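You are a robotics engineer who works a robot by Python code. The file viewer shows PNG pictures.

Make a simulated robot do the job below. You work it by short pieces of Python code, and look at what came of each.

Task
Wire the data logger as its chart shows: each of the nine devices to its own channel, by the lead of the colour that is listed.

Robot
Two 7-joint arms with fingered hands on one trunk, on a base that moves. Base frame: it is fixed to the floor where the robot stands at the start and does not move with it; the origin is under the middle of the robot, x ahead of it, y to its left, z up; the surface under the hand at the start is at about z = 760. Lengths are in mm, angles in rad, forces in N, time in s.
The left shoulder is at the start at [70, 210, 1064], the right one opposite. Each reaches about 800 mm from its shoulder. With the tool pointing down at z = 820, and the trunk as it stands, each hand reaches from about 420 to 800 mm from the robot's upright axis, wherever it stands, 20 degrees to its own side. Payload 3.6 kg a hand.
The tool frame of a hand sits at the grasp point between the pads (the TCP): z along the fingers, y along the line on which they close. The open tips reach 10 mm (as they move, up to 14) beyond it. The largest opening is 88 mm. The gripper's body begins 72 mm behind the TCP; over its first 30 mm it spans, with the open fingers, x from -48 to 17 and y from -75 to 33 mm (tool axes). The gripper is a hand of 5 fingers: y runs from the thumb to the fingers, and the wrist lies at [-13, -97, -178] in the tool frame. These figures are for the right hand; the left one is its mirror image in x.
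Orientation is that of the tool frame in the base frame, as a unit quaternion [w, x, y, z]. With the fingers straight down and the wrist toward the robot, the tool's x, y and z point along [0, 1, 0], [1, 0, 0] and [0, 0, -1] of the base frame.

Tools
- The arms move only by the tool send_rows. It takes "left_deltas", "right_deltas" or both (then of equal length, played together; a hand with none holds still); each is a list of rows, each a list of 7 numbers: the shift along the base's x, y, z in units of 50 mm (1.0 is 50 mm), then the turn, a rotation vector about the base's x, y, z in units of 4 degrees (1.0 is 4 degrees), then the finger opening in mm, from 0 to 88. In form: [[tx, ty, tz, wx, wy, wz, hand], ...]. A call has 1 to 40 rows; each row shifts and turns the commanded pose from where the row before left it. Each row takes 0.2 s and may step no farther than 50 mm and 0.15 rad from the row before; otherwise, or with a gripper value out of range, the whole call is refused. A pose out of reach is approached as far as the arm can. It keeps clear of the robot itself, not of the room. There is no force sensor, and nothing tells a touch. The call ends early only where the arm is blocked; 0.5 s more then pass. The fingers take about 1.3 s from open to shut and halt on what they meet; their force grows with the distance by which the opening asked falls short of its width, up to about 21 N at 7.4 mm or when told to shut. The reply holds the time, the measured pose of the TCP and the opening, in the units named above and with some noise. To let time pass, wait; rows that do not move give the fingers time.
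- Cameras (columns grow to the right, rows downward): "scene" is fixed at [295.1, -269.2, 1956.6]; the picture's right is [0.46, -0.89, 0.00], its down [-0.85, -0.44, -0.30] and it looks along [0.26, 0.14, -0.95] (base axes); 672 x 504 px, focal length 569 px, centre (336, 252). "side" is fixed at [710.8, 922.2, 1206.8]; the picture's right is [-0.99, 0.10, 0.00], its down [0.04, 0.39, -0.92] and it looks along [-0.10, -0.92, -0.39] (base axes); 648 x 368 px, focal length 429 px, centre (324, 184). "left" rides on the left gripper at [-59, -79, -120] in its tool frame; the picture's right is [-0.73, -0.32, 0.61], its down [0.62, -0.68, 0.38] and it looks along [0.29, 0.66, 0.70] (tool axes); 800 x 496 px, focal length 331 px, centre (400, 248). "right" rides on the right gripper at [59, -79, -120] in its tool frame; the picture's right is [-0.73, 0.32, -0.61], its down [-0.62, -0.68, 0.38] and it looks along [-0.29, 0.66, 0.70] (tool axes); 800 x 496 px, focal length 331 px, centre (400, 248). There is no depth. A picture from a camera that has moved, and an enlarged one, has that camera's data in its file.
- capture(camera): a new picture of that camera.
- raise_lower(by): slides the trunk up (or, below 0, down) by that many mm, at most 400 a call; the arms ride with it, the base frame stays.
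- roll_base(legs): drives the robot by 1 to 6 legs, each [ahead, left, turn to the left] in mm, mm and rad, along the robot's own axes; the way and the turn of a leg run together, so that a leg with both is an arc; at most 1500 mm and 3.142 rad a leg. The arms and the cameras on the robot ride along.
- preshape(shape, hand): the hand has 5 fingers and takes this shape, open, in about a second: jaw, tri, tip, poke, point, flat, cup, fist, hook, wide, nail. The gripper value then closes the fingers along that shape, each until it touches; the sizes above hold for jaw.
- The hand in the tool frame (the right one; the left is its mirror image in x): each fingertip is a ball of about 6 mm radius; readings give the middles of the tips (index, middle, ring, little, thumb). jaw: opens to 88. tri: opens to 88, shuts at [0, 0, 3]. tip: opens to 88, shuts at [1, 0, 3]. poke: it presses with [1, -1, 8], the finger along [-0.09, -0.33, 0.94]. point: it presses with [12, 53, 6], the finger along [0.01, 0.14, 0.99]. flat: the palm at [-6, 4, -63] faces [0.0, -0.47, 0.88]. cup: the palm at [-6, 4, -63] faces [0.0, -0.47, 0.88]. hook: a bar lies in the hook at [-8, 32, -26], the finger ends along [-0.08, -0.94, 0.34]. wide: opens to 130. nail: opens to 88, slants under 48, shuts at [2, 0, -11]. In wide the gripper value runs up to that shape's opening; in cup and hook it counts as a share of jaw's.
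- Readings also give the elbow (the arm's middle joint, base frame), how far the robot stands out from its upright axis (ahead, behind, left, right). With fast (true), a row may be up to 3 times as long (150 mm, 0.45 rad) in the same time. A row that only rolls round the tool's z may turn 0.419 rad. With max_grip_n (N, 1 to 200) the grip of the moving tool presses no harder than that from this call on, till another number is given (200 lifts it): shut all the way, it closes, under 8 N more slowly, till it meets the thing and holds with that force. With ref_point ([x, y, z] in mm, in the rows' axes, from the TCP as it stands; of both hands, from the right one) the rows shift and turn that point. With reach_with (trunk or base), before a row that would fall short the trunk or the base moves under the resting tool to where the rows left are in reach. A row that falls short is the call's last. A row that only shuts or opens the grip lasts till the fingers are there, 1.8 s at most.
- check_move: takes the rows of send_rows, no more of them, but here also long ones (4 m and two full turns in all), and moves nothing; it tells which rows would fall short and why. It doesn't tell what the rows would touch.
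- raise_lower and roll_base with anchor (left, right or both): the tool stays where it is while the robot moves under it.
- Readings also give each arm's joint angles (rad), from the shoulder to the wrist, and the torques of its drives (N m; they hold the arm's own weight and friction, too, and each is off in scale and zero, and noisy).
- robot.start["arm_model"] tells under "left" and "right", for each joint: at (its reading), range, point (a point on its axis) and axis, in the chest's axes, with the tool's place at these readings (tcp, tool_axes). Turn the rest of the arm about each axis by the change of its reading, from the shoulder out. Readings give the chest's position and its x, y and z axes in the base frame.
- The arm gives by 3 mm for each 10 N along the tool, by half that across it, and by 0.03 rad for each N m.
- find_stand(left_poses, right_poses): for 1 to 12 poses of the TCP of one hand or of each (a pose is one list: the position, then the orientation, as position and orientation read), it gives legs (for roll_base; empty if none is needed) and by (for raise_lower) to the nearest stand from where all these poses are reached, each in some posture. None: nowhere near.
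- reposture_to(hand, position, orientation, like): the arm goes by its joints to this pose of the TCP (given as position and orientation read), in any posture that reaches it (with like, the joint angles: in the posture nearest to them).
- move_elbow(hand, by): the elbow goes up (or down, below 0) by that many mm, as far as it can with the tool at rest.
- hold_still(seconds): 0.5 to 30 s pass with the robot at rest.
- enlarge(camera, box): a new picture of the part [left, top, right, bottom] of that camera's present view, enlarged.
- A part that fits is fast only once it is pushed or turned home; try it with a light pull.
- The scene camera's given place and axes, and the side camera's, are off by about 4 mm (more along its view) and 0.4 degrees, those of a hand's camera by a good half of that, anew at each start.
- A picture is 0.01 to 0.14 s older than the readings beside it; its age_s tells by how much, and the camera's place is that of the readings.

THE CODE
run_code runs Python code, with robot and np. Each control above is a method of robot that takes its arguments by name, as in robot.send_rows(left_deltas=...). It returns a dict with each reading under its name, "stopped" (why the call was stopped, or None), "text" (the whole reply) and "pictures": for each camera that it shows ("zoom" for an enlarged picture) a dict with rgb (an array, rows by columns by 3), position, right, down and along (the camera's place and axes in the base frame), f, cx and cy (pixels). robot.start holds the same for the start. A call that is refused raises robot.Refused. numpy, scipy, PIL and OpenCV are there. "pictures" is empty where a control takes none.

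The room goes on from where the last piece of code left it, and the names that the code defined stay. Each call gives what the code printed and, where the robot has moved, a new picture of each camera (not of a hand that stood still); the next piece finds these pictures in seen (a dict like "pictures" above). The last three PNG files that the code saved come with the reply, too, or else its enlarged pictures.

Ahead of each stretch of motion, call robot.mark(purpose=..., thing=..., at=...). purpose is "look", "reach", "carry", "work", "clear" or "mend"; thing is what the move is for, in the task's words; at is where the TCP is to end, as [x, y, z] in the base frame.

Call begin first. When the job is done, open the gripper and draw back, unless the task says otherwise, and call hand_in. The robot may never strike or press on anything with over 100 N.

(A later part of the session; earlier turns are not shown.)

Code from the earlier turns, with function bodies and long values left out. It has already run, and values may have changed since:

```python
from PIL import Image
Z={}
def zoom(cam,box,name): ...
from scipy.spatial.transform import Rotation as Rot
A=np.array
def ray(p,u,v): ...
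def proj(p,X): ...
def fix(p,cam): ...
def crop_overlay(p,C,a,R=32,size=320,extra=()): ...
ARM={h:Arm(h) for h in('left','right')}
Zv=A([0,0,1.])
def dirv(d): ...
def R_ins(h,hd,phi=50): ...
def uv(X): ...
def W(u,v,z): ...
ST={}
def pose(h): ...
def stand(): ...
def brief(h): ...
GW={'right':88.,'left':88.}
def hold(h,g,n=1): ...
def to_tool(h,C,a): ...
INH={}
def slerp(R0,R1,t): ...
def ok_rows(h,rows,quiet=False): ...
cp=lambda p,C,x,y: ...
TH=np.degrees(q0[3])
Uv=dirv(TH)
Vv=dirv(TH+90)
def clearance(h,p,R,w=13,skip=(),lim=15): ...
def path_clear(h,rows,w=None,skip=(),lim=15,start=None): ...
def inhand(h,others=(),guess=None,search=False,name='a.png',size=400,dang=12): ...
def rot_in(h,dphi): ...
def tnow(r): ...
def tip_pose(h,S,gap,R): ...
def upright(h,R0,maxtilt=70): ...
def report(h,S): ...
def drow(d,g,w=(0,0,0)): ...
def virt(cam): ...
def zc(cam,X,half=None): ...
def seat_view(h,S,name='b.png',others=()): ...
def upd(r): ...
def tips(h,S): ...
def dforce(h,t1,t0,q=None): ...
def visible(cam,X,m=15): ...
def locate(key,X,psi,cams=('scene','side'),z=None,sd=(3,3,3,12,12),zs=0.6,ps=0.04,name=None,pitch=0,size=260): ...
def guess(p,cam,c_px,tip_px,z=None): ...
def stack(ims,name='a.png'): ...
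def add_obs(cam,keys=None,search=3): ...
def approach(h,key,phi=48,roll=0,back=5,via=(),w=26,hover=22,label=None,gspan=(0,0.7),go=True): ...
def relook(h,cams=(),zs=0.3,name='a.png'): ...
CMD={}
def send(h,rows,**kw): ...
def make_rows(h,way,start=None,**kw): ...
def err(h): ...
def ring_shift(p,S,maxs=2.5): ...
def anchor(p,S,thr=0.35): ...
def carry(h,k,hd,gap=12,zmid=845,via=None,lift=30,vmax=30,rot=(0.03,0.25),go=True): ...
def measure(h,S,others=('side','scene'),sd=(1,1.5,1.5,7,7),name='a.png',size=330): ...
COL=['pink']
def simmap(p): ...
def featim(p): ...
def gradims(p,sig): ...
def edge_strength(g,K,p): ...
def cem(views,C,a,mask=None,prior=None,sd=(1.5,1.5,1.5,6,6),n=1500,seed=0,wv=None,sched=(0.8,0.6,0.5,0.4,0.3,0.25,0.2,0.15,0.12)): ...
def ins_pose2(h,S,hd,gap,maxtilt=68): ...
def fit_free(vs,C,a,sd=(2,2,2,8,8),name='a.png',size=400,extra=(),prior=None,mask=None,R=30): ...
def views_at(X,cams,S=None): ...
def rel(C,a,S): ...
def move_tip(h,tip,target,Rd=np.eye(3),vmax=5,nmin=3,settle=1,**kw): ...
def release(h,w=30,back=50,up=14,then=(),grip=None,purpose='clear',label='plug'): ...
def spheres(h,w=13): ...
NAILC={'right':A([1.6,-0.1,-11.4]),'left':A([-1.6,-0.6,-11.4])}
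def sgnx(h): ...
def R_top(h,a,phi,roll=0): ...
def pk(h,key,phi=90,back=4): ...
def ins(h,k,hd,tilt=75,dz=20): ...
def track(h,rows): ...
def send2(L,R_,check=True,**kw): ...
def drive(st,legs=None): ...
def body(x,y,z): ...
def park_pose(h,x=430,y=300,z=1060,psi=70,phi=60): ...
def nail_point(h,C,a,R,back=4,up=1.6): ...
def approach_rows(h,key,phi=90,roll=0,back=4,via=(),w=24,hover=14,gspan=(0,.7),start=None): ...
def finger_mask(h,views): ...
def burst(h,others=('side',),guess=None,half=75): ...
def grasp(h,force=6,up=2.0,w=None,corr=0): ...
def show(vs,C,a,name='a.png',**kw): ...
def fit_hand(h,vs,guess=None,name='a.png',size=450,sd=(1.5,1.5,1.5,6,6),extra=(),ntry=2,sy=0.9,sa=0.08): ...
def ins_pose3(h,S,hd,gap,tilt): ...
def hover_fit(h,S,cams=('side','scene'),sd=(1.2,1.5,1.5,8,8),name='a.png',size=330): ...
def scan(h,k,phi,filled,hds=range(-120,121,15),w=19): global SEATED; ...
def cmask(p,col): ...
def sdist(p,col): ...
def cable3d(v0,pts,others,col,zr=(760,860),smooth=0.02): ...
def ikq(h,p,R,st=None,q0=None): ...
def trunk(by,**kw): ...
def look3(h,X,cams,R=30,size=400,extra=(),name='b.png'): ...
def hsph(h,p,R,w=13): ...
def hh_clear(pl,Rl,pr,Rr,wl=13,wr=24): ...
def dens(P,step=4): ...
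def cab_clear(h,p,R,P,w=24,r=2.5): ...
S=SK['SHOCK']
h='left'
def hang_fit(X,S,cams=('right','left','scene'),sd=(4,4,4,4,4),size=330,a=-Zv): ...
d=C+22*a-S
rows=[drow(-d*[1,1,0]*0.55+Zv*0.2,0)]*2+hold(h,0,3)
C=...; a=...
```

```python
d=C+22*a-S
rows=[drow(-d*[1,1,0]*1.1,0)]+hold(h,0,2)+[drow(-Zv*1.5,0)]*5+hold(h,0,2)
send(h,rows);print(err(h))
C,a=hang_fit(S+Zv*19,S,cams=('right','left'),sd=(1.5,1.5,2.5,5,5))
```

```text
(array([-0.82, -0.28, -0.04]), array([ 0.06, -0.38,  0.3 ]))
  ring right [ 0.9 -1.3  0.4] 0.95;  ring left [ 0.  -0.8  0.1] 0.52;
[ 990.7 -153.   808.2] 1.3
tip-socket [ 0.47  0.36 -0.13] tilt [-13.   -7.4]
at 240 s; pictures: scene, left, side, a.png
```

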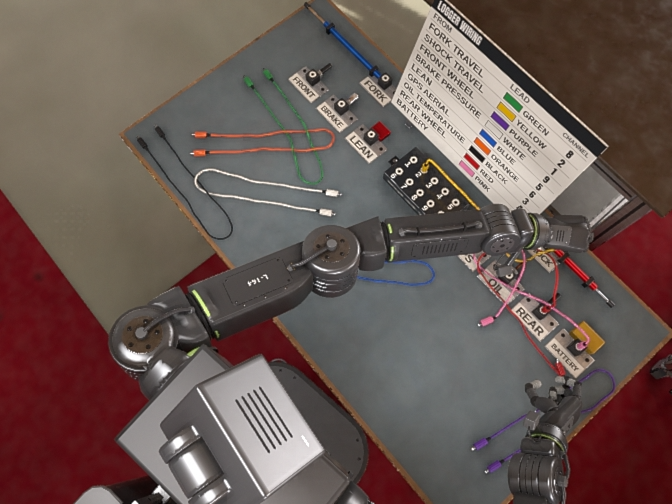

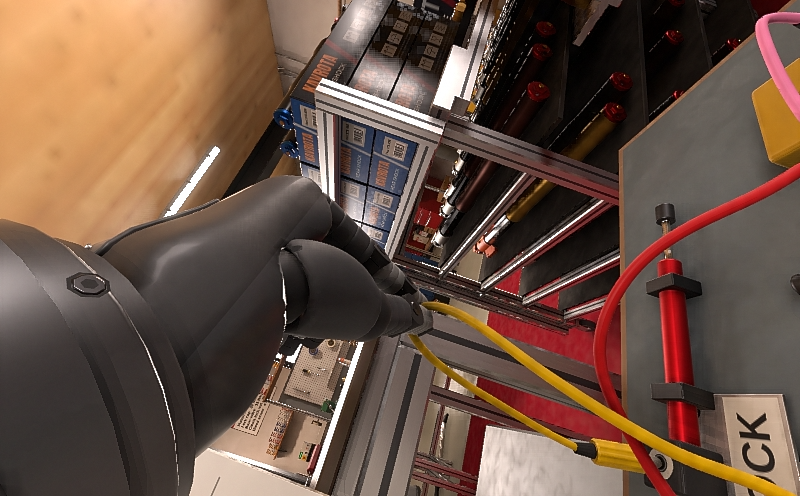

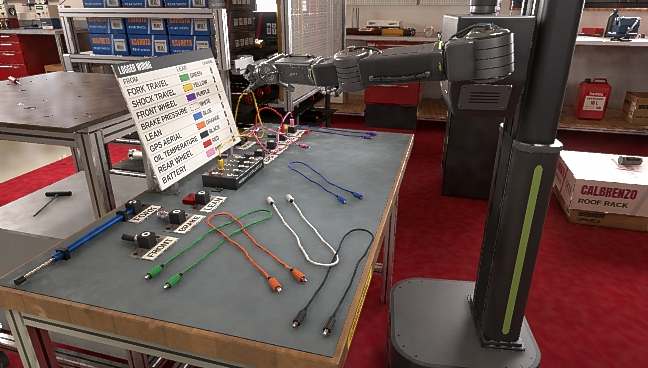

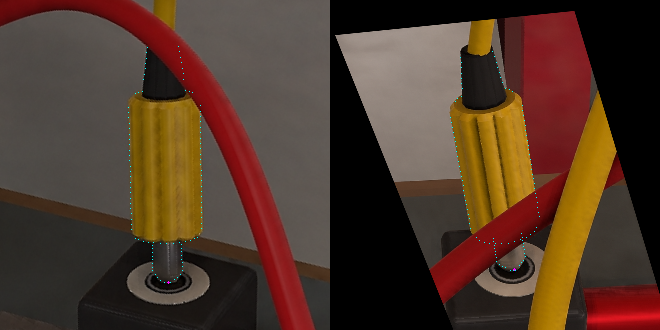

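```python
from skimage.morphology import skeletonize
```

```text
Traceback (most recent call last):
  File "code129", line 2, in <module>
    from skimage.morphology import skeletonize
ModuleNotFoundError: No module named 'skimage'
at 240 s; pictures: none, as the robot has not moved
```

```python
p=virt('side');u0,v0=proj(p,W(880,-150,870))
zoom('side',[int(u0-70),int(v0-40),int(u0+70),int(v0+40)],'d1')
zoom('right',[60,120,420,420],'r1')
```

```text
at 240 s; pictures: d1.png, r1.png
```

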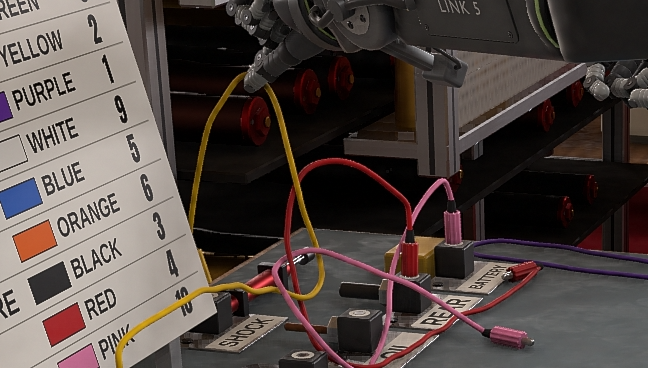

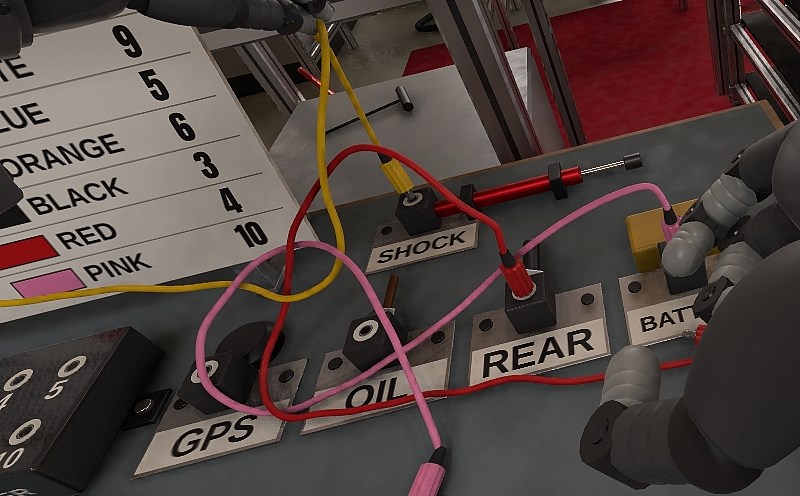

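```python
def curve2(v1,p1,v2,p2,pr=True):
    P2=dens(A(p2,float),2);r2=[ray(v2,*q) for q in P2];o2=r2[0][0];D2=A([r[1] for r in r2]);cost=[];XX=[]
    for q in p1:
        o1,d1_=ray(v1,*q);n=np.cross(d1_,D2);nn=np.linalg.norm(n,axis=1)
        cost.append(np.abs(n@(o2-o1))/nn);t=(np.cross(o2-o1,D2)*n).sum(1)/nn**2;XX.append(o1+t[:,None]*d1_)
    acc=cost[0]**2;bk=[];idx=np.arange(len(P2))
    for k in range(1,len(p1)):
        T=acc[None,:]+np.where(idx[None,:]<=idx[:,None],0.004*((XX[k][:,None]-XX[k-1][None])**2).sum(2),1e9);bk.append(T.argmin(1));acc=cost[k]**2+T.min(1)
    i=[int(acc.argmin())]
    for b in bk[::-1]: i.append(int(b[i[-1]]))
    i=i[::-1];out=A([X[k] for X,k in zip(XX,i)])
    if pr: print([np.round(uv(X)).astype(int).tolist() for X in out],'res',np.round([c[k] for c,k in zip(cost,i)],1))
    return out
d1,r1=fix(Z['d1'],'side'),fix(Z['r1'],'right')
ARCH=curve2(r1,[(504,250),(495,226),(465,205),(430,176),(400,156),(365,147),(335,163),(312,195),(294,235),(286,285),(275,335),(264,385)],d1,[(410,232),(408,207),(390,188),(365,168),(335,161),(305,170),(291,195),(288,240),(294,280),(306,320),(320,350),(335,363)])
YO=curve2(r1,[(322,35),(324,90),(321,150),(328,200),(340,240),(330,280),(285,298),(235,286),(170,289),(90,291),(10,303)],d1,[(268,90),(285,135),(298,190),(315,240),(321,275),(305,296),(270,290),(235,289),(200,292),(160,315),(128,333),(119,350)])
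PKa=curve2(r1,[(225,400),(203,370),(203,330),(228,290),(260,258),(305,244),(345,260),(378,305),(405,370),(430,425)],d1,[(350,364),(325,345),(300,320),(280,290),(277,268),(305,250),(350,262),(400,279),(440,302),(480,326)])
h='right'
hd,ph=78,-45
Rg=R_ins('right',TH+hd,ph);Cg=S+Zv*22.5;G=Cg+Zv*4.5-Rg@NAILC['right']
R0=CMD[h][1]
way=[(W(850,-355,925),slerp(R0,Rg,.6)),(W(960,-290,895),Rg),(G-Rg[:,2]*60,Rg),(G-Rg[:,2]*28,Rg),(G,Rg)]
rows=make_rows(h,way,grip=28)
p,R=CMD[h];pl,Rl_=pose('left')
for r_ in rows:
    p=p+A(r_[:3])*50;R=Rot.from_rotvec(A(r_[3:6])*np.radians(4)).as_matrix()@R
    print(uv(p),'arch',cab_clear(h,p,R,ARCH,28),'yel',cab_clear(h,p,R,YO,28),'pink',cab_clear(h,p,R,PKa,28),'hands',hh_clear(pl,Rl_,p,R,wr=28),clearance(h,p,R,28))
print(ok_rows(h,rows))
```

```text
[[859, -248, 826], [862, -249, 842], [869, -237, 856], [880, -224, 872], [894, -209, 881], [914, -185, 880], [910, -166, 877], [908, -144, 861], [902, -123, 841], [890, -106, 815], [873, -89, 791], [852, -78, 773]] res [0.2 0.3 0.7 0.  0.4 0.9 0.4 0.2 0.5 0.6 0.4 0.1]
[[940, -186, 937], [927, -176, 913], [913, -162, 886], [902, -154, 859], [893, -150, 836], [885, -134, 814], [881, -106, 812], [894, -76, 821], [894, -44, 831], [897, -4, 841], [891, 31, 851]] res [1.5 0.2 0.5 0.1 0.1 0.1 0.1 0.3 0.4 0.1 0.1]
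[[841, -64, 782], [854, -57, 797], [871, -60, 812], [888, -76, 823], [900, -97, 832], [908, -120, 828], [885, -150, 827], [855, -169, 812], [820, -181, 793], [793, -191, 775]] res [0.7 0.6 0.2 0.2 1.6 2.7 0.5 0.2 0.2 0.3]
[ 735.2 -329.2  913.3] arch (np.float64(159.4), 0) yel (np.float64(236.0), 0) pink (np.float64(206.0), 17) hands (np.float64(189.2), (np.int64(27), np.int64(17))) {}
[ 765.6 -345.   919.2] arch (np.float64(153.5), 0) yel (np.float64(226.3), 0) pink (np.float64(212.1), 17) hands (np.float64(195.4), (np.int64(27), np.int64(17))) {}
[ 803.8 -357.7  923.4] arch (np.float64(149.3), 0) yel (np.float64(213.1), 0) pink (np.float64(217.8), 17) hands (np.float64(192.8), (np.int64(4), np.int64(0))) {}
[ 838.9 -358.3  924.9] arch (np.float64(140.3), 17) yel (np.float64(195.3), 0) pink (np.float64(216.8), 17) hands (np.float64(179.5), (np.int64(3), np.int64(0))) {}
[ 872.2 -345.2  923.3] arch (np.float64(123.7), 17) yel (np.float64(170.3), 0) pink (np.float64(204.8), 17) hands (np.float64(156.5), (np.int64(2), np.int64(0))) {}
[ 908.8 -325.7  915.3] arch (np.float64(105.4), 17) yel (np.float64(142.3), 17) pink (np.float64(187.6), 17) hands (np.float64(132.3), (np.int64(2), np.int64(17))) {}
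[ 942.1 -304.4  903.8] arch (np.float64(89.2), 18) yel (np.float64(115.7), 17) pink (np.float64(171.3), 18) hands (np.float64(110.2), (np.int64(1), np.int64(17))) {}
[ 964.5 -284.2  891.7] arch (np.float64(77.7), 18) yel (np.float64(98.1), 18) pink (np.float64(155.2), 18) hands (np.float64(95.0), (np.int64(0), np.int64(17))) {}
[ 973.1 -251.1  877.5] arch (np.float64(54.6), 18) yel (np.float64(71.6), 18) pink (np.float64(124.2), 18) hands (np.float64(63.8), (np.int64(4), np.int64(27))) {}
[ 975.6 -211.6  859.8] arch (np.float64(29.5), 19) yel (np.float64(46.1), 18) pink (np.float64(87.6), 18) hands (np.float64(25.7), (np.int64(4), np.int64(27))) {}
[ 980.2 -180.1  837.1] arch (np.float64(12.7), 20) yel (np.float64(31.9), 20) pink (np.float64(62.0), 18) hands (np.float64(12.4), (np.int64(4), np.int64(27))) {}
[ 984.6 -159.8  815.4] arch (np.float64(-4.0), 25) yel (np.float64(27.1), 25) pink (np.float64(49.0), 18) hands (np.float64(15.9), (np.int64(20), np.int64(27))) {}
[ 986.7 -149.5  804.9] arch (np.float64(-13.4), 25) yel (np.float64(20.7), 25) pink (np.float64(42.7), 20) hands (np.float64(11.5), (np.int64(19), np.int64(27))) {}
right hand would fall short: row 8, 9, 10, 11, 12, 13 (row 8: joint 1, 2 at its end (1 is at the shoulder); short by 29.0 mm and 0.017 rad; another posture of the arm reaches the last pose; with reach_with the robot looks for a place from which the rows are in reach)
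right fingertips at the last pose, as now bent (base frame): [[872.0, -521.0, 816.0], [839.0, -530.0, 829.0], [828.0, -541.0, 825.0], [822.0, -549.0, 822.0], [840.0, -500.0, 816.0]]
False
at 240 s; pictures: scene, side
```

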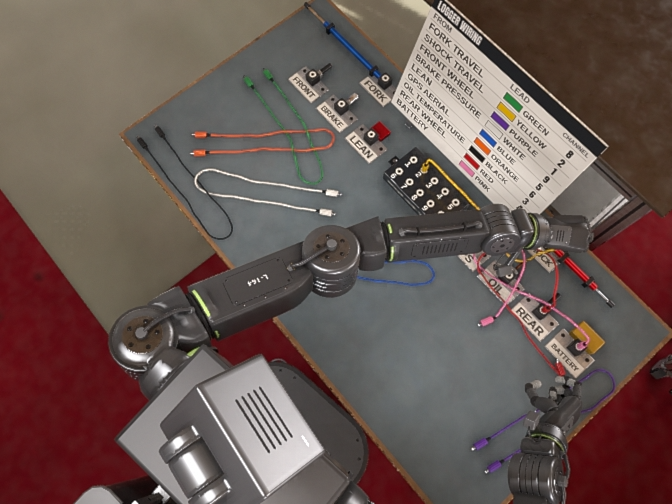

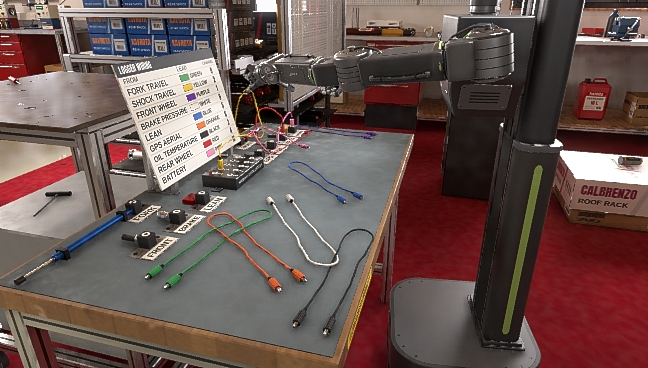

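```python
print(np.round(ST['right_joint angles'],2),ARM['right'].lim.T,stand())
def try_path(h,rows,cabs=(),w=28,other=None):
    p,R=CMD[h];m=[(99,0)]*len(cabs);mh=(999,0);po,Ro=pose('left' if h=='right' else 'right')
    for r_ in rows:
        p=p+A(r_[:3])*50;R=Rot.from_rotvec(A(r_[3:6])*np.radians(4)).as_matrix()@R
        m=[min(a_,cab_clear(h,p,R,c,w)) for a_,c in zip(m,cabs)]
        x=hh_clear(po,Ro,p,R,wr=w) if h=='right' else hh_clear(p,R,po,Ro,wl=w);mh=min(mh,(x[0],0))
    print('cables',[(float(a_),b) for a_,b in m],'hands',mh[0],path_clear(h,rows))
for hd,ph in((74,-48),(68,-48),(60,-48)):
    Rg=R_ins('right',TH+hd,ph);G=Cg+Zv*4.5-Rg@NAILC['right']
    Rv=R_ins('right',TH+58,ph)
    way=[(W(850,-325,920),Rv),(W(945,-255,880),Rv),(G-Rg[:,2]*45,slerp(Rv,Rg,.7)),(G-Rg[:,2]*22,Rg),(G,Rg)]
    rows=make_rows(h,way,grip=28);print(hd,len(rows));try_path(h,rows,[ARCH,YO,PKa]);print(ok_rows(h,rows))
```

```text
[-0.47  1.27  0.27  2.31  0.56 -0.74  1.9 ] [[-1.15192 -0.40143 -2.56563  0.03491 -2.86234 -1.41372 -3.00197]
 [ 2.96706  2.56563  2.56563  2.51327  2.86234  1.41372  3.00197]] [ 157.5        -154.9         -13.29262085 1108.9       ]
74 12
cables [(-19.5, 25), (22.0, 25), (40.1, 20)] hands 14.4 {}
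True
68 12
cables [(-30.9, 25), (16.2, 25), (36.0, 20)] hands 9.6 {}
True
60 12
cables [(-42.3, 25), (8.4, 25), (31.2, 20)] hands 3.7 {}
True
at 240 s; pictures: scene, side
```

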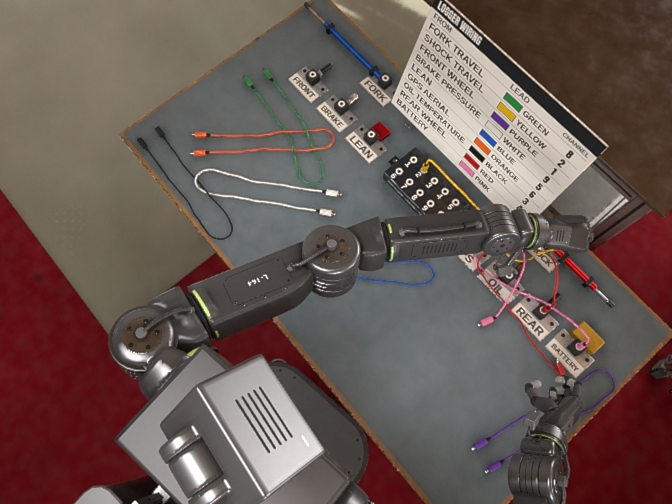

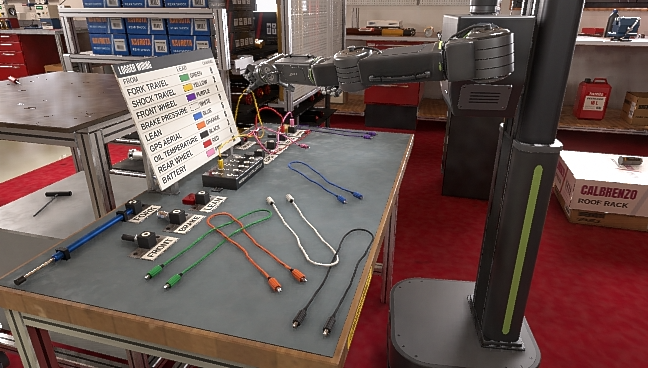

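```python
hd,ph=74,-48
Rg=R_ins('right',TH+hd,ph);G=Cg+Zv*4.5-Rg@NAILC['right'];Rv=R_ins('right',TH+60,ph)
way=[(W(850,-325,920),Rv),(W(948,-258,882),Rv),(G-Rg[:,2]*48,slerp(Rv,Rg,.8)),(G-Rg[:,2]*22,Rg)]
rows=make_rows(h,way,grip=28,vmax=34);try_path(h,rows,[ARCH,YO,PKa])
robot.mark(purpose='reach',thing='yellow plug over SHOCK',at=G.tolist())
L=[drow(Zv*1.5,0)]*3
print(send2(L,rows+hold(h,28,1)));GW[h]=28
brief(h);print(err(h),err('left'))
C,a=hang_fit(S+Zv*22,S,cams=('right','left'),sd=(1.5,1.5,1.5,5,5),size=400)
```

```text
cables [(-6.1, 25), (28.3, 20), (49.5, 18)] hands 17.2 {}
True
right [ 851.2 -518.4  821.2] w 28.0 q [ 0.96  0.38 -0.69  0.81  1.04 -0.57  0.74] elb [ 395. -530.  957.] tips [2.0, 19.1, -11.8] [2.5, -21.9, -12.6] t 243.9
(array([-0.31, -0.63,  1.2 ]), array([0.07, 0.1 , 0.01])) (array([-1.52, -1.88, -1.14]), array([ 0.06, -0.38,  0.3 ]))
  ring right [ 0.9 -1.5  0.1] 0.27;  ring left [0.3 0.2 0.2] 0.58;
[ 986.5 -155.4  809.5] 1.1
tip-socket [-0.9   0.11  0.52] tilt [-5.7 -1.8]
at 244 s; pictures: scene, right, left, side, a.png
```

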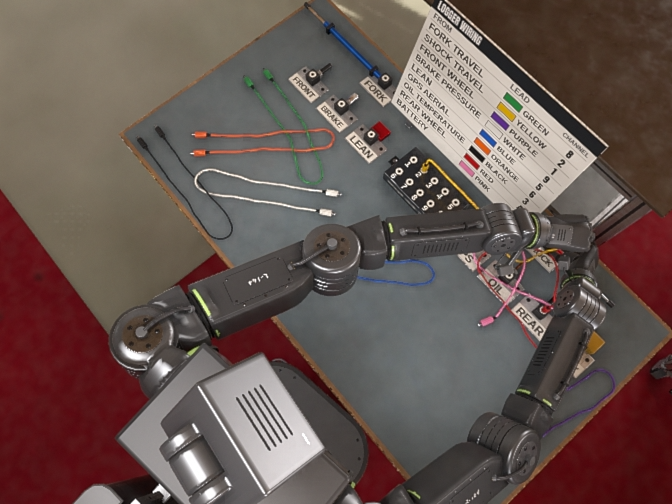

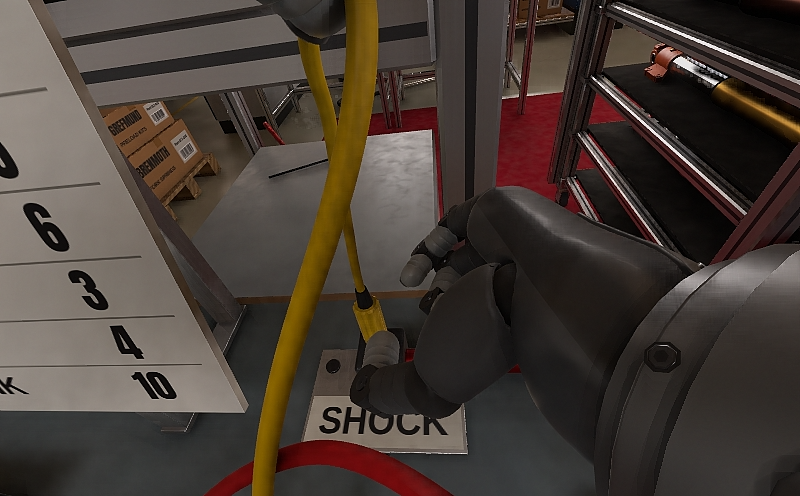

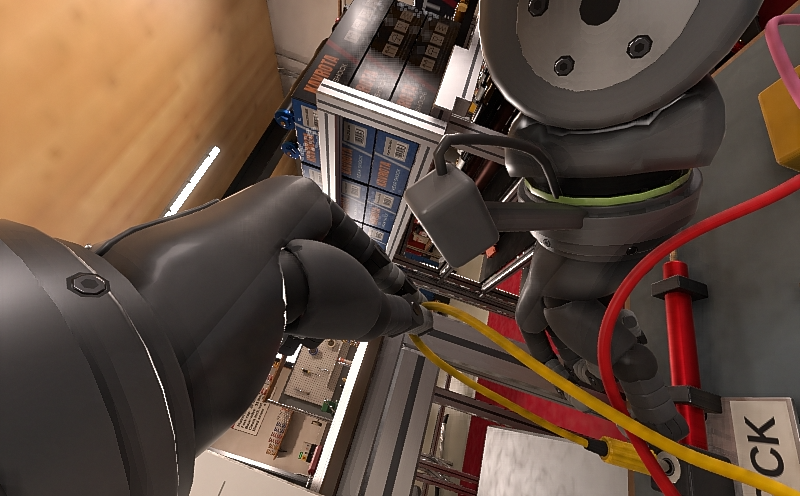

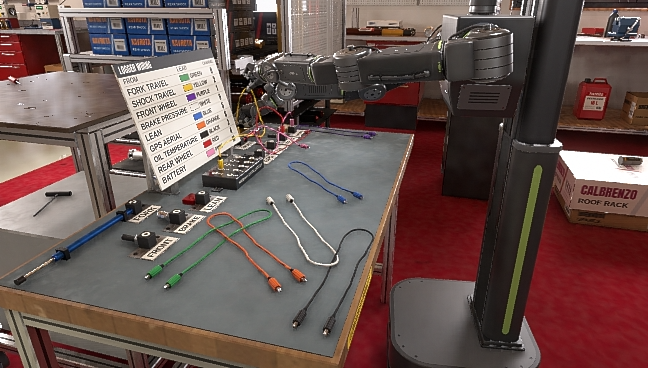

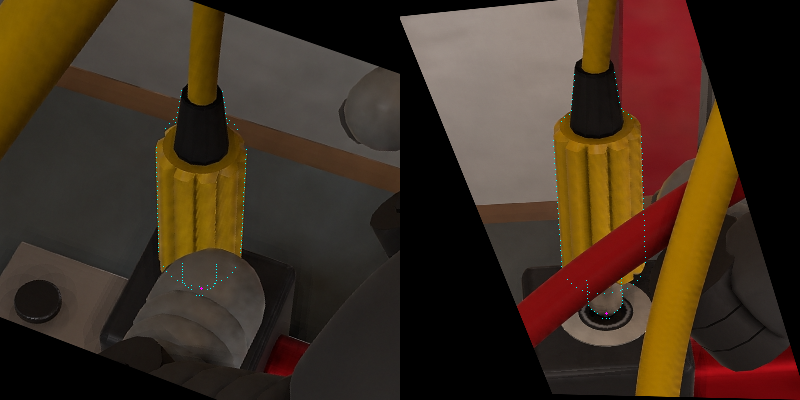

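```python
NC2={'right':A([2.0,-2.0,-11.3]),'left':A([-2.0,-2.0,-11.3])}
h='right';e=err(h)[0]
G=C-a*4.5-Rg@NC2[h]-e*0.5
rows=make_rows(h,[(G,Rg)],vmax=8,grip=22,nmin=4,gspan=(.3,1))+hold(h,22)+hold(h,0)
send(h,rows,max_grip_n=12);GW[h]=0
print(err(h));INH[h]=to_tool(h,C,a);COL[0]='yellow'
d=hover_fit(h,S,cams=('left',),size=400)
```

```text
(array([ 0.69, -0.45,  1.48]), array([0.07, 0.1 , 0.01]))
  ring left [0.4 0.4 0.4] 0.46;
t 247.3 c [-2.14 -2.17 -6.28] phi -42.1 ay -0.7 along 8.38 out 0.38 tips [  3.3   1.5 -12.2] [  3.1  -6.1 -13.3] w 0.3 score 0.23 [31, 29]
tip-socket u,v,z [ 3.    4.31 -0.56] tilt u,v [0.9 5.8]
at 247 s; pictures: scene, right, side, a.png
```

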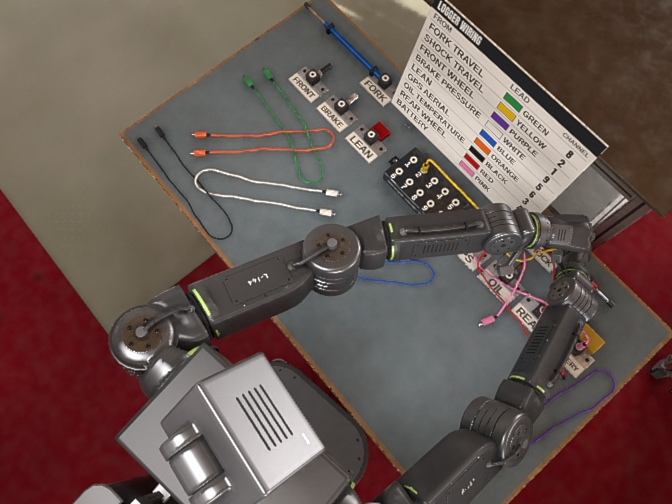

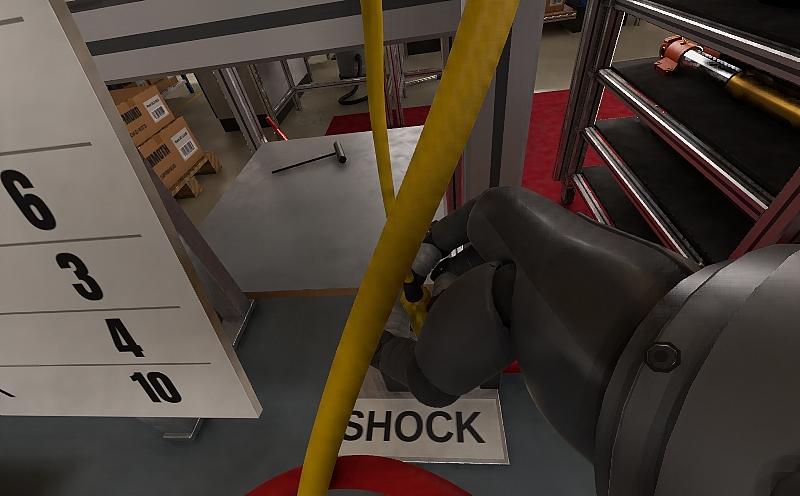

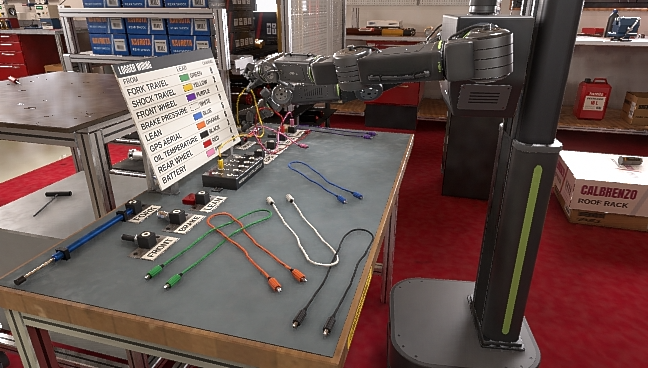

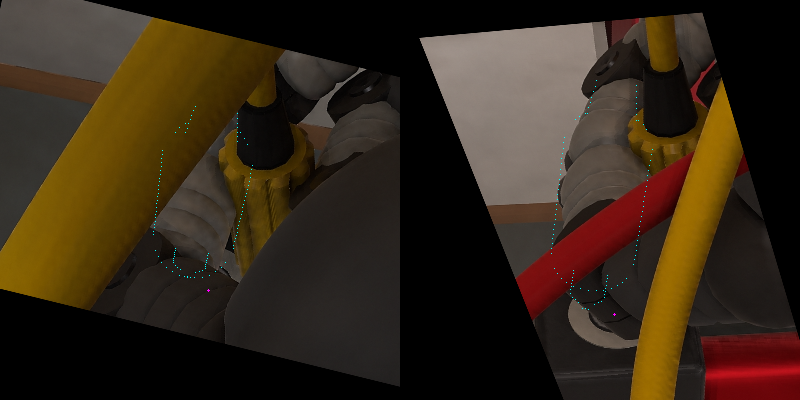

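```python
robot.mark(purpose='mend',thing='yellow plug, grip anew',at=G.tolist())
send(h,[drow([0,0,0],26)]+hold(h,26,4));GW[h]=26
for i in range(2):
    vs=[zc('right',S+Zv*24,half=70),zc('left',S+Zv*24,half=67)]
    m=finger_mask(h,vs)
    C,a,s_=fit_free(vs,S+Zv*23,-Zv,sd=(2.5,2.5,1.5,6,6),size=450,extra=[S],mask=m);rel(C,a,S)
    c_,a_=to_tool(h,C,a);F=A(ST[h+'_fingertips']);M=(F[0]+F[4])/2;n=A([-a_[2]*np.sign(a_[0]),0,abs(a_[0])]);print(s_,'c',c_.round(2),'M',M,'along',((c_-M)@a_).round(2),'out',((c_-M)@n).round(2))
```

```text
tip-socket [ 4.73 -5.63  1.08] tilt [ 1.6 -2.3]
0.7033697927519531 c [ -5.06   1.12 -11.96] M [  1.55  -0.4  -10.65] along 4.25 out -5.26
tip-socket [ 4.71 -5.63  1.09] tilt [ 1.5 -2.3]
0.7055600350175193 c [ -5.04   1.12 -11.97] M [  1.55  -0.4  -10.65] along 4.23 out -5.26
at 249 s; pictures: scene, right, side, a.png
```

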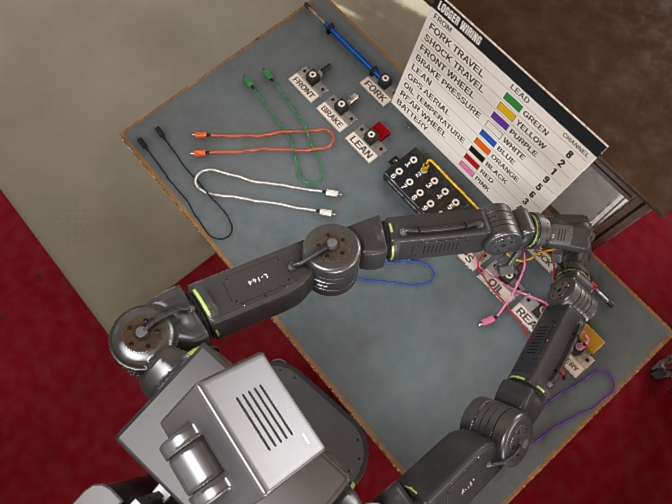

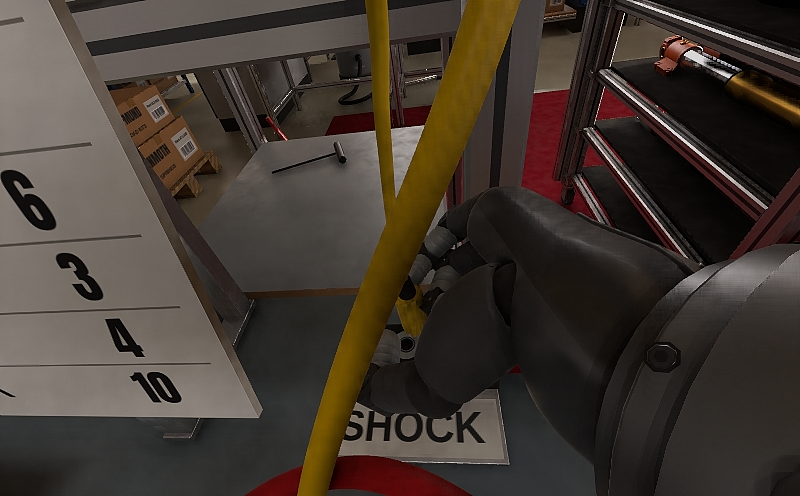

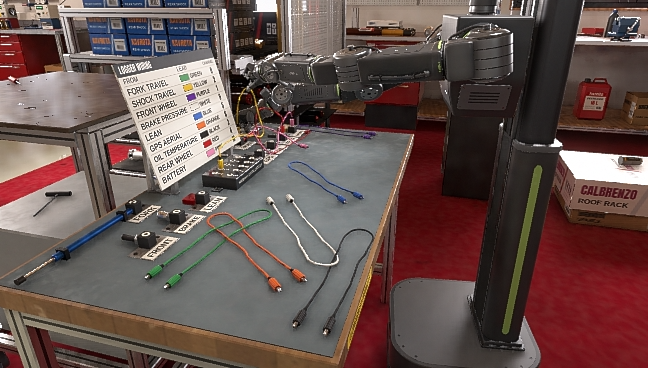

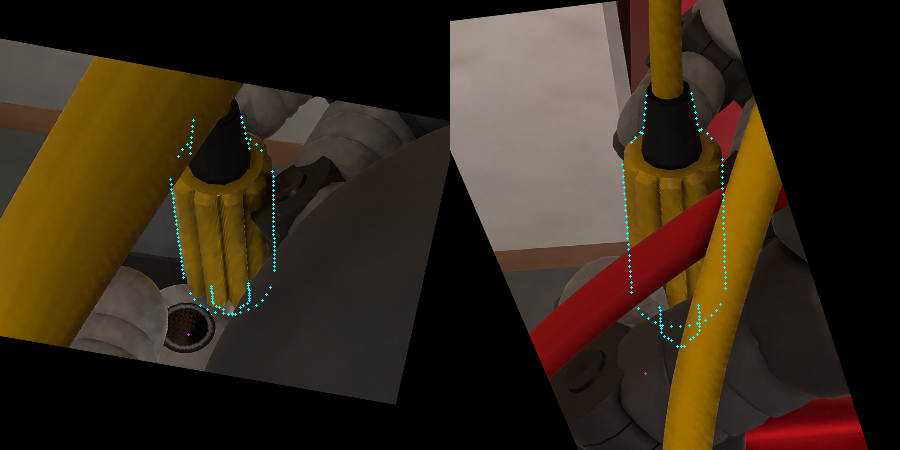

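```python
send('left',[drow(Zv*2,0)]*2+hold('left',0,6))
def hang_rel(h,X,cams,S,sd=(2.5,2.5,2,4,4),size=450,a0=-Zv):
    vs=[zc(c,X,half=(None if c in('scene','side') else 70)) for c in cams]
    m=finger_mask(h,vs)
    C,a,s_=fit_free(vs,X,a0,sd=sd,size=size,extra=[S] if S is not None else [],mask=m,prior=lambda Cs,As:((As-a0)**2).sum(1)/0.1**2)
    if S is not None: rel(C,a,S)
    c_,a_=to_tool(h,C,a);F=A(ST[h+'_fingertips']);M=(F[0]+F[4])/2;n=A([-a_[2]*np.sign(a_[0]),0,abs(a_[0])]);print(round(s_,2),'c',c_.round(2),'M',M,'along',((c_-M)@a_).round(2),'out',((c_-M)@n).round(2));return C,a
C,a=hang_rel(h,S+Zv*26-Vv*2,('right','left'),S)
C,a=hang_rel(h,C,('right','left'),S)
```

```text
tip-socket [ 5.88 -2.95  0.74] tilt [-0.2 -1.1]
0.85 c [-3.53  2.26 -9.79] M [  1.55  -0.4  -10.65] along 4.41 out -2.67
tip-socket [ 2.37 -3.45  5.38] tilt [ 3.2 -0.7]
0.88 c [ -1.42  -2.19 -14.31] M [  1.55  -0.4  -10.65] along -0.37 out -4.7
at 252 s; pictures: scene, left, side, a.png
```

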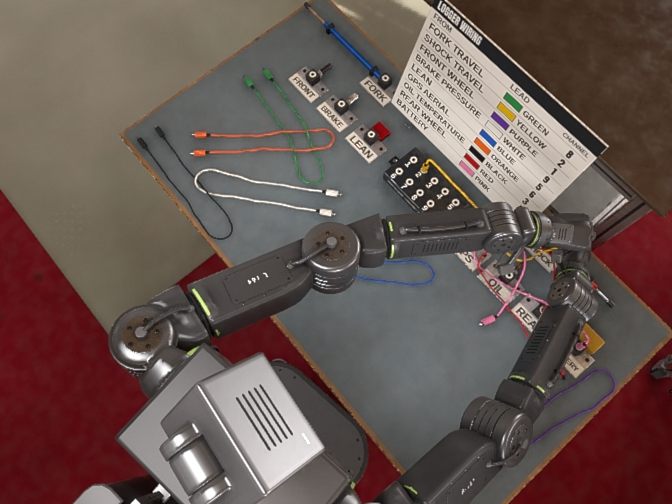

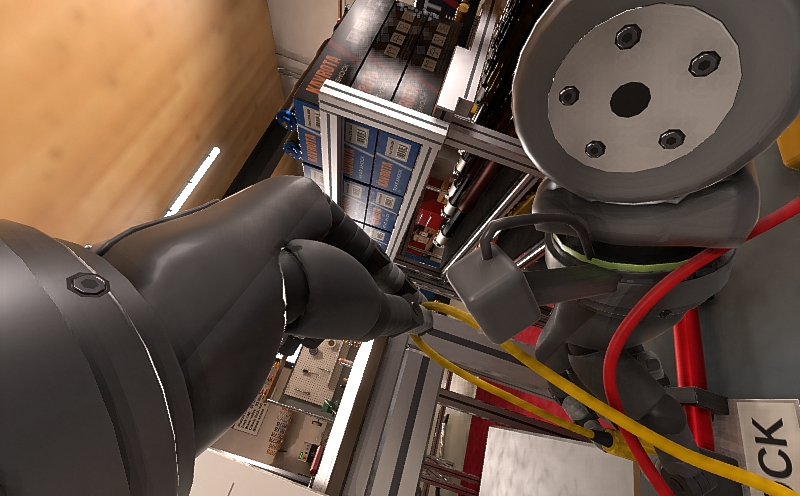

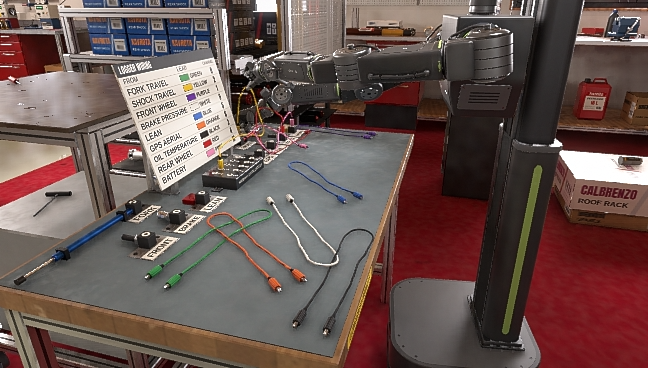

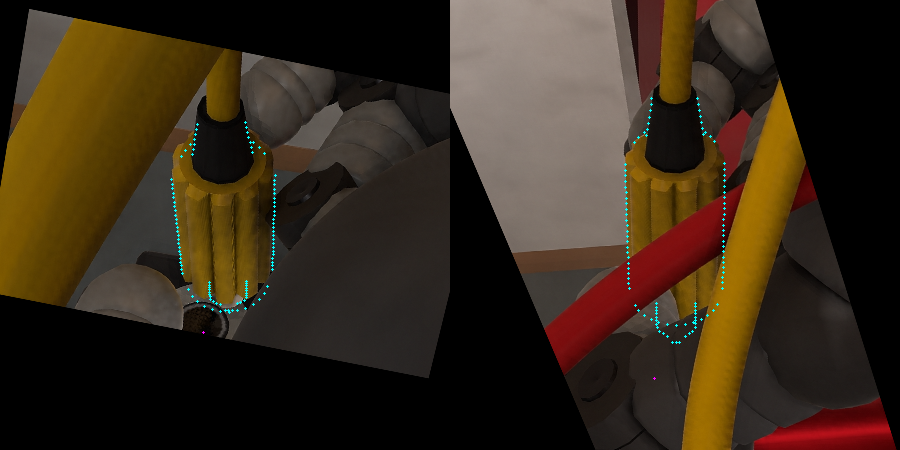

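```python
C,a=hang_rel(h,S+Zv*26-Vv*3+Uv*2,('right','left','side'),S,size=400)
print(uv(C))
```

```text
tip-socket [-0.36 -4.41 10.83] tilt [-0.6 -3.1]
1.29 c [  2.38  -3.4  -18.25] M [  1.55  -0.4  -10.65] along -5.43 out -5.39
[ 985.1 -159.4  819.9]
at 252 s; pictures: a.png
```

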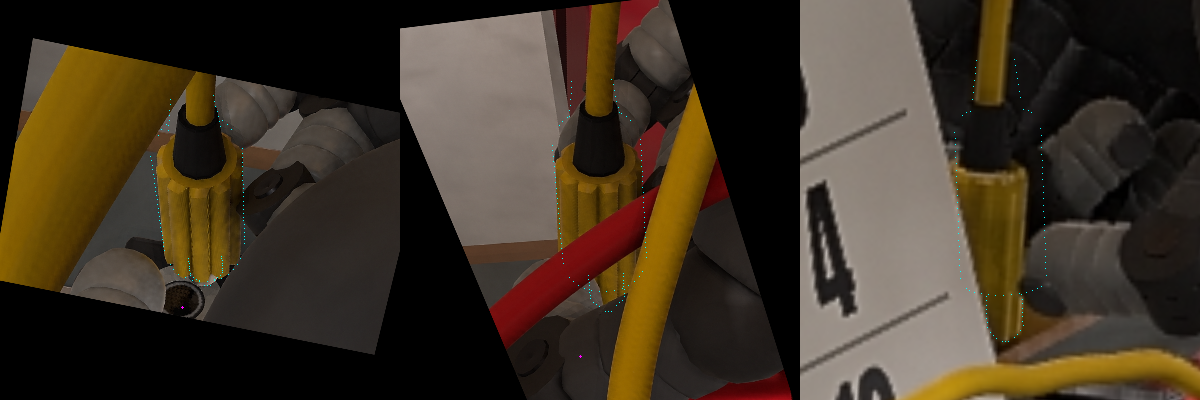

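```python
C,a=hang_rel(h,W(988.5,-160.5,811.3),('right','left','side'),S,size=400,sd=(.8,.8,.6,2,2))
print(uv(C))
```

```text
tip-socket [ 3.8  -2.89  4.73] tilt [4.6 0.2]
1.16 c [ -1.62  -1.4  -13.52] M [  1.55  -0.4  -10.65] along 0.24 out -4.25
[ 987.2 -159.2  813.7]
at 252 s; pictures: a.png
```

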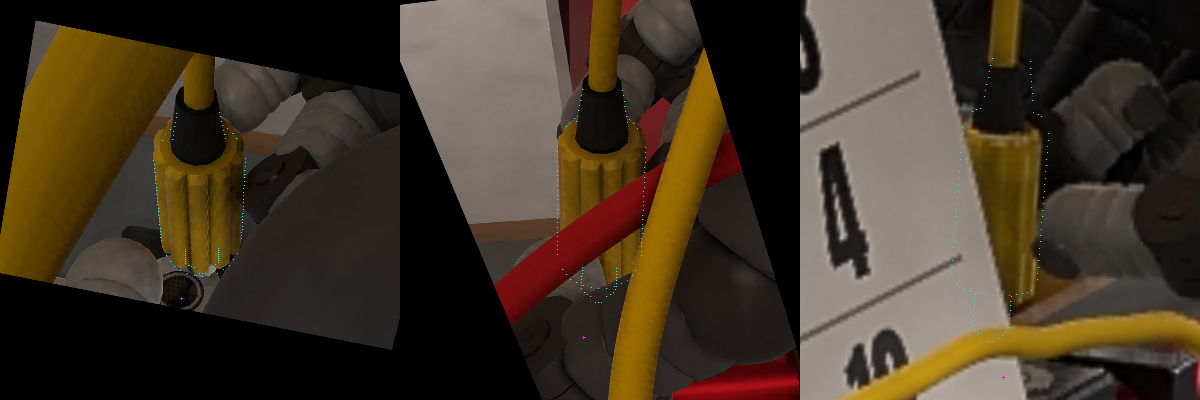

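```python
hv=dirv(TH+74)
rows=[drow(-hv*3.2+Zv*1.2,26),drow(-hv*3.2+Zv*1.2,21)]+hold(h,21,3)
send(h,rows);GW[h]=21
C,a=hang_rel(h,W(987.5,-159,812.3),('right','left','side'),S,size=400,sd=(.8,.8,.6,2,2))
print(uv(C),err(h)[0])
```

```text
tip-socket [1.13 1.62 4.17] tilt [2.9 1.5]
1.18 c [ 2.89 -4.2  -4.74] M [  1.65  -0.15 -11.35] along 3.55 out 5.59
[ 985.2 -155.2  813.2] [ 0.61 -0.19  1.18]
at 253 s; pictures: scene, right, side, a.png
```

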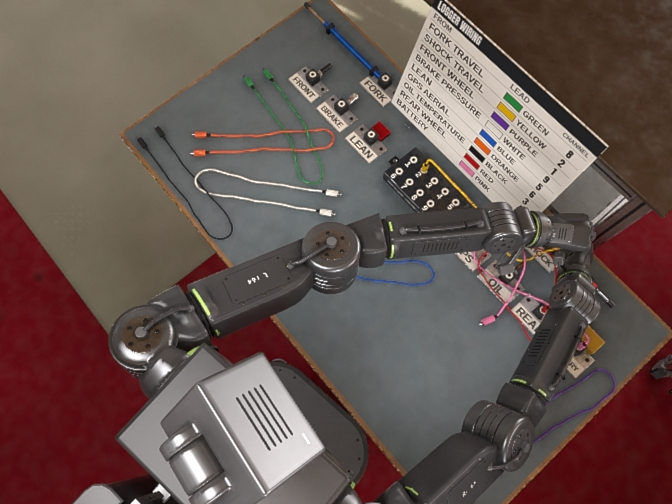

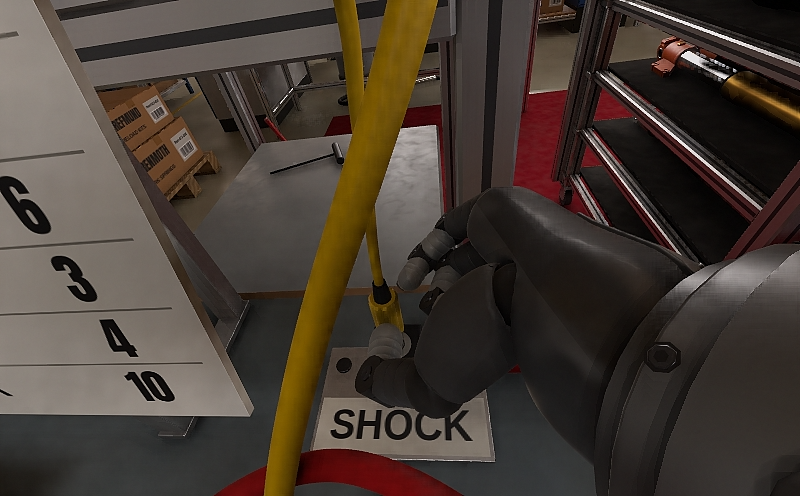

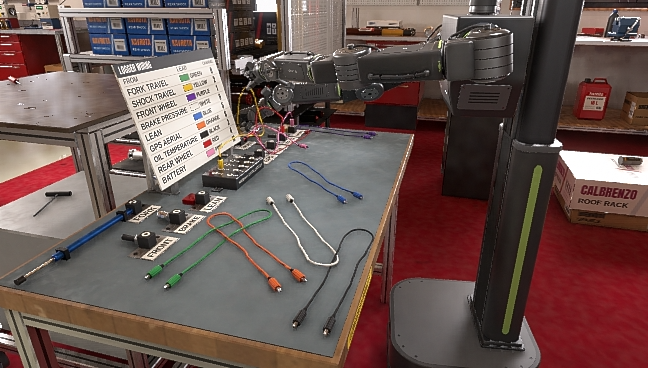

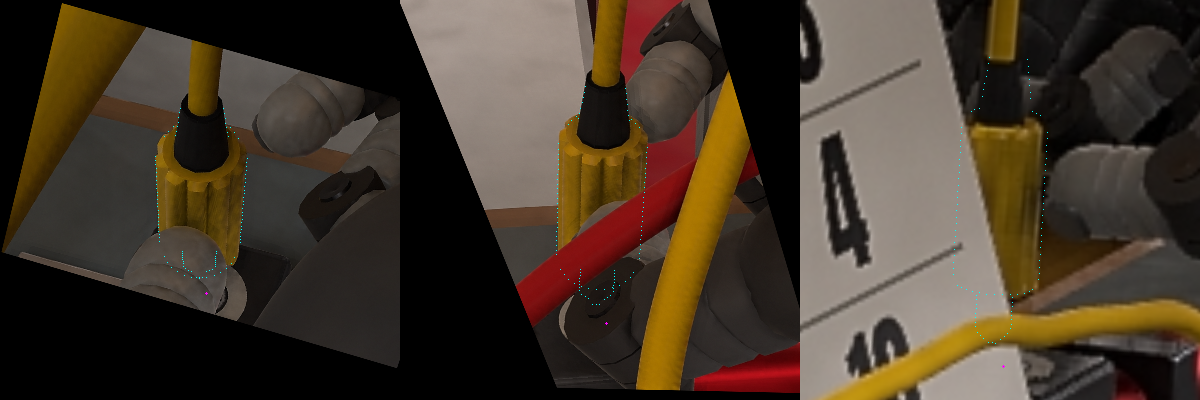

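```python
yv=CMD[h][1][:,1]
send(h,[drow(hv*1.4-yv*1.0,21)]*2+hold(h,21,4))
C,a=hang_rel(h,W(985.7,-155.7,813),('right','left','side'),S,size=400,sd=(.8,.8,.6,2,2))
print(uv(C),err(h)[0])
```

```text
tip-socket [1.02 1.6  3.02] tilt [1.8 0.9]
1.05 c [ 1.54 -0.09 -5.01] M [  1.4   -0.1  -11.45] along 4.31 out 4.78
[ 985.5 -154.9  812.1] [-1.73 -0.13  0.88]
at 254 s; pictures: scene, side, a.png
```

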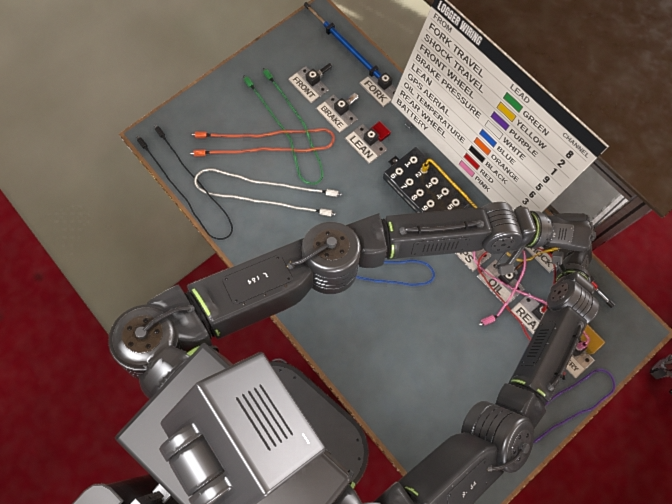

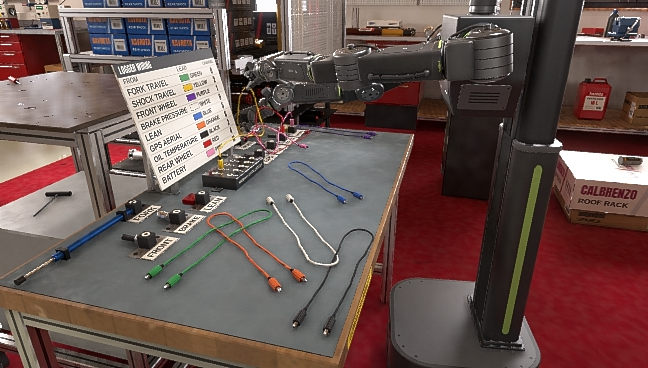

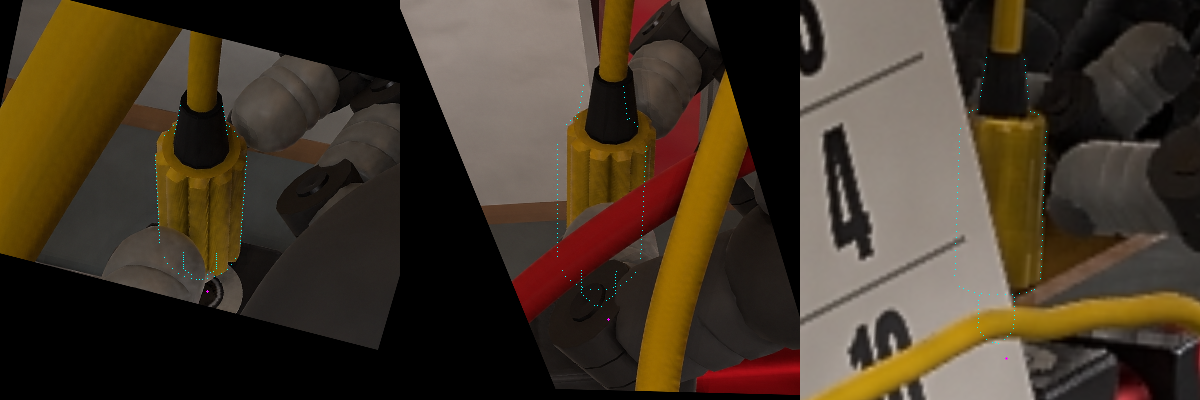

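```python
def ball_view(h,X,cams,R=22,size=500,name='b.png',C=None,a=None):
    ims=[]
    for c in cams:
        q=zc(c,X,half=(None if c in('scene','side') else 67))
        p_,R_=pose(h);F=A(ST[h+'_fingertips']);ex=[]
        for i in(0,4):
            B=p_+R_@F[i];v=B-q['position'];v/=np.linalg.norm(v);e1=np.cross(v,Zv);e1/=np.linalg.norm(e1);e2=np.cross(v,e1)
            ex+=[B]+[B+6*(np.cos(t)*e1+np.sin(t)*e2) for t in np.arange(0,6.28,0.3)]
        ims.append(crop_overlay(q,X if C is None else C,a,R=R,size=size,extra=ex))
    Image.fromarray(np.hstack(ims)).save(name)
ball_view(h,C+Zv*3,('right','side','left'),size=440)
print(ST[h+'_fingertips'],err(h))
```

```text
[[2.1, 16.8, -11.2], [-7.1, -3.3, -39.0], [-21.4, -5.8, -46.1], [-30.8, -7.1, -51.5], [0.7, -17.0, -11.7]] (array([-1.73, -0.13,  0.88]), array([0.07, 0.1 , 0.01]))
at 254 s; pictures: b.png
```

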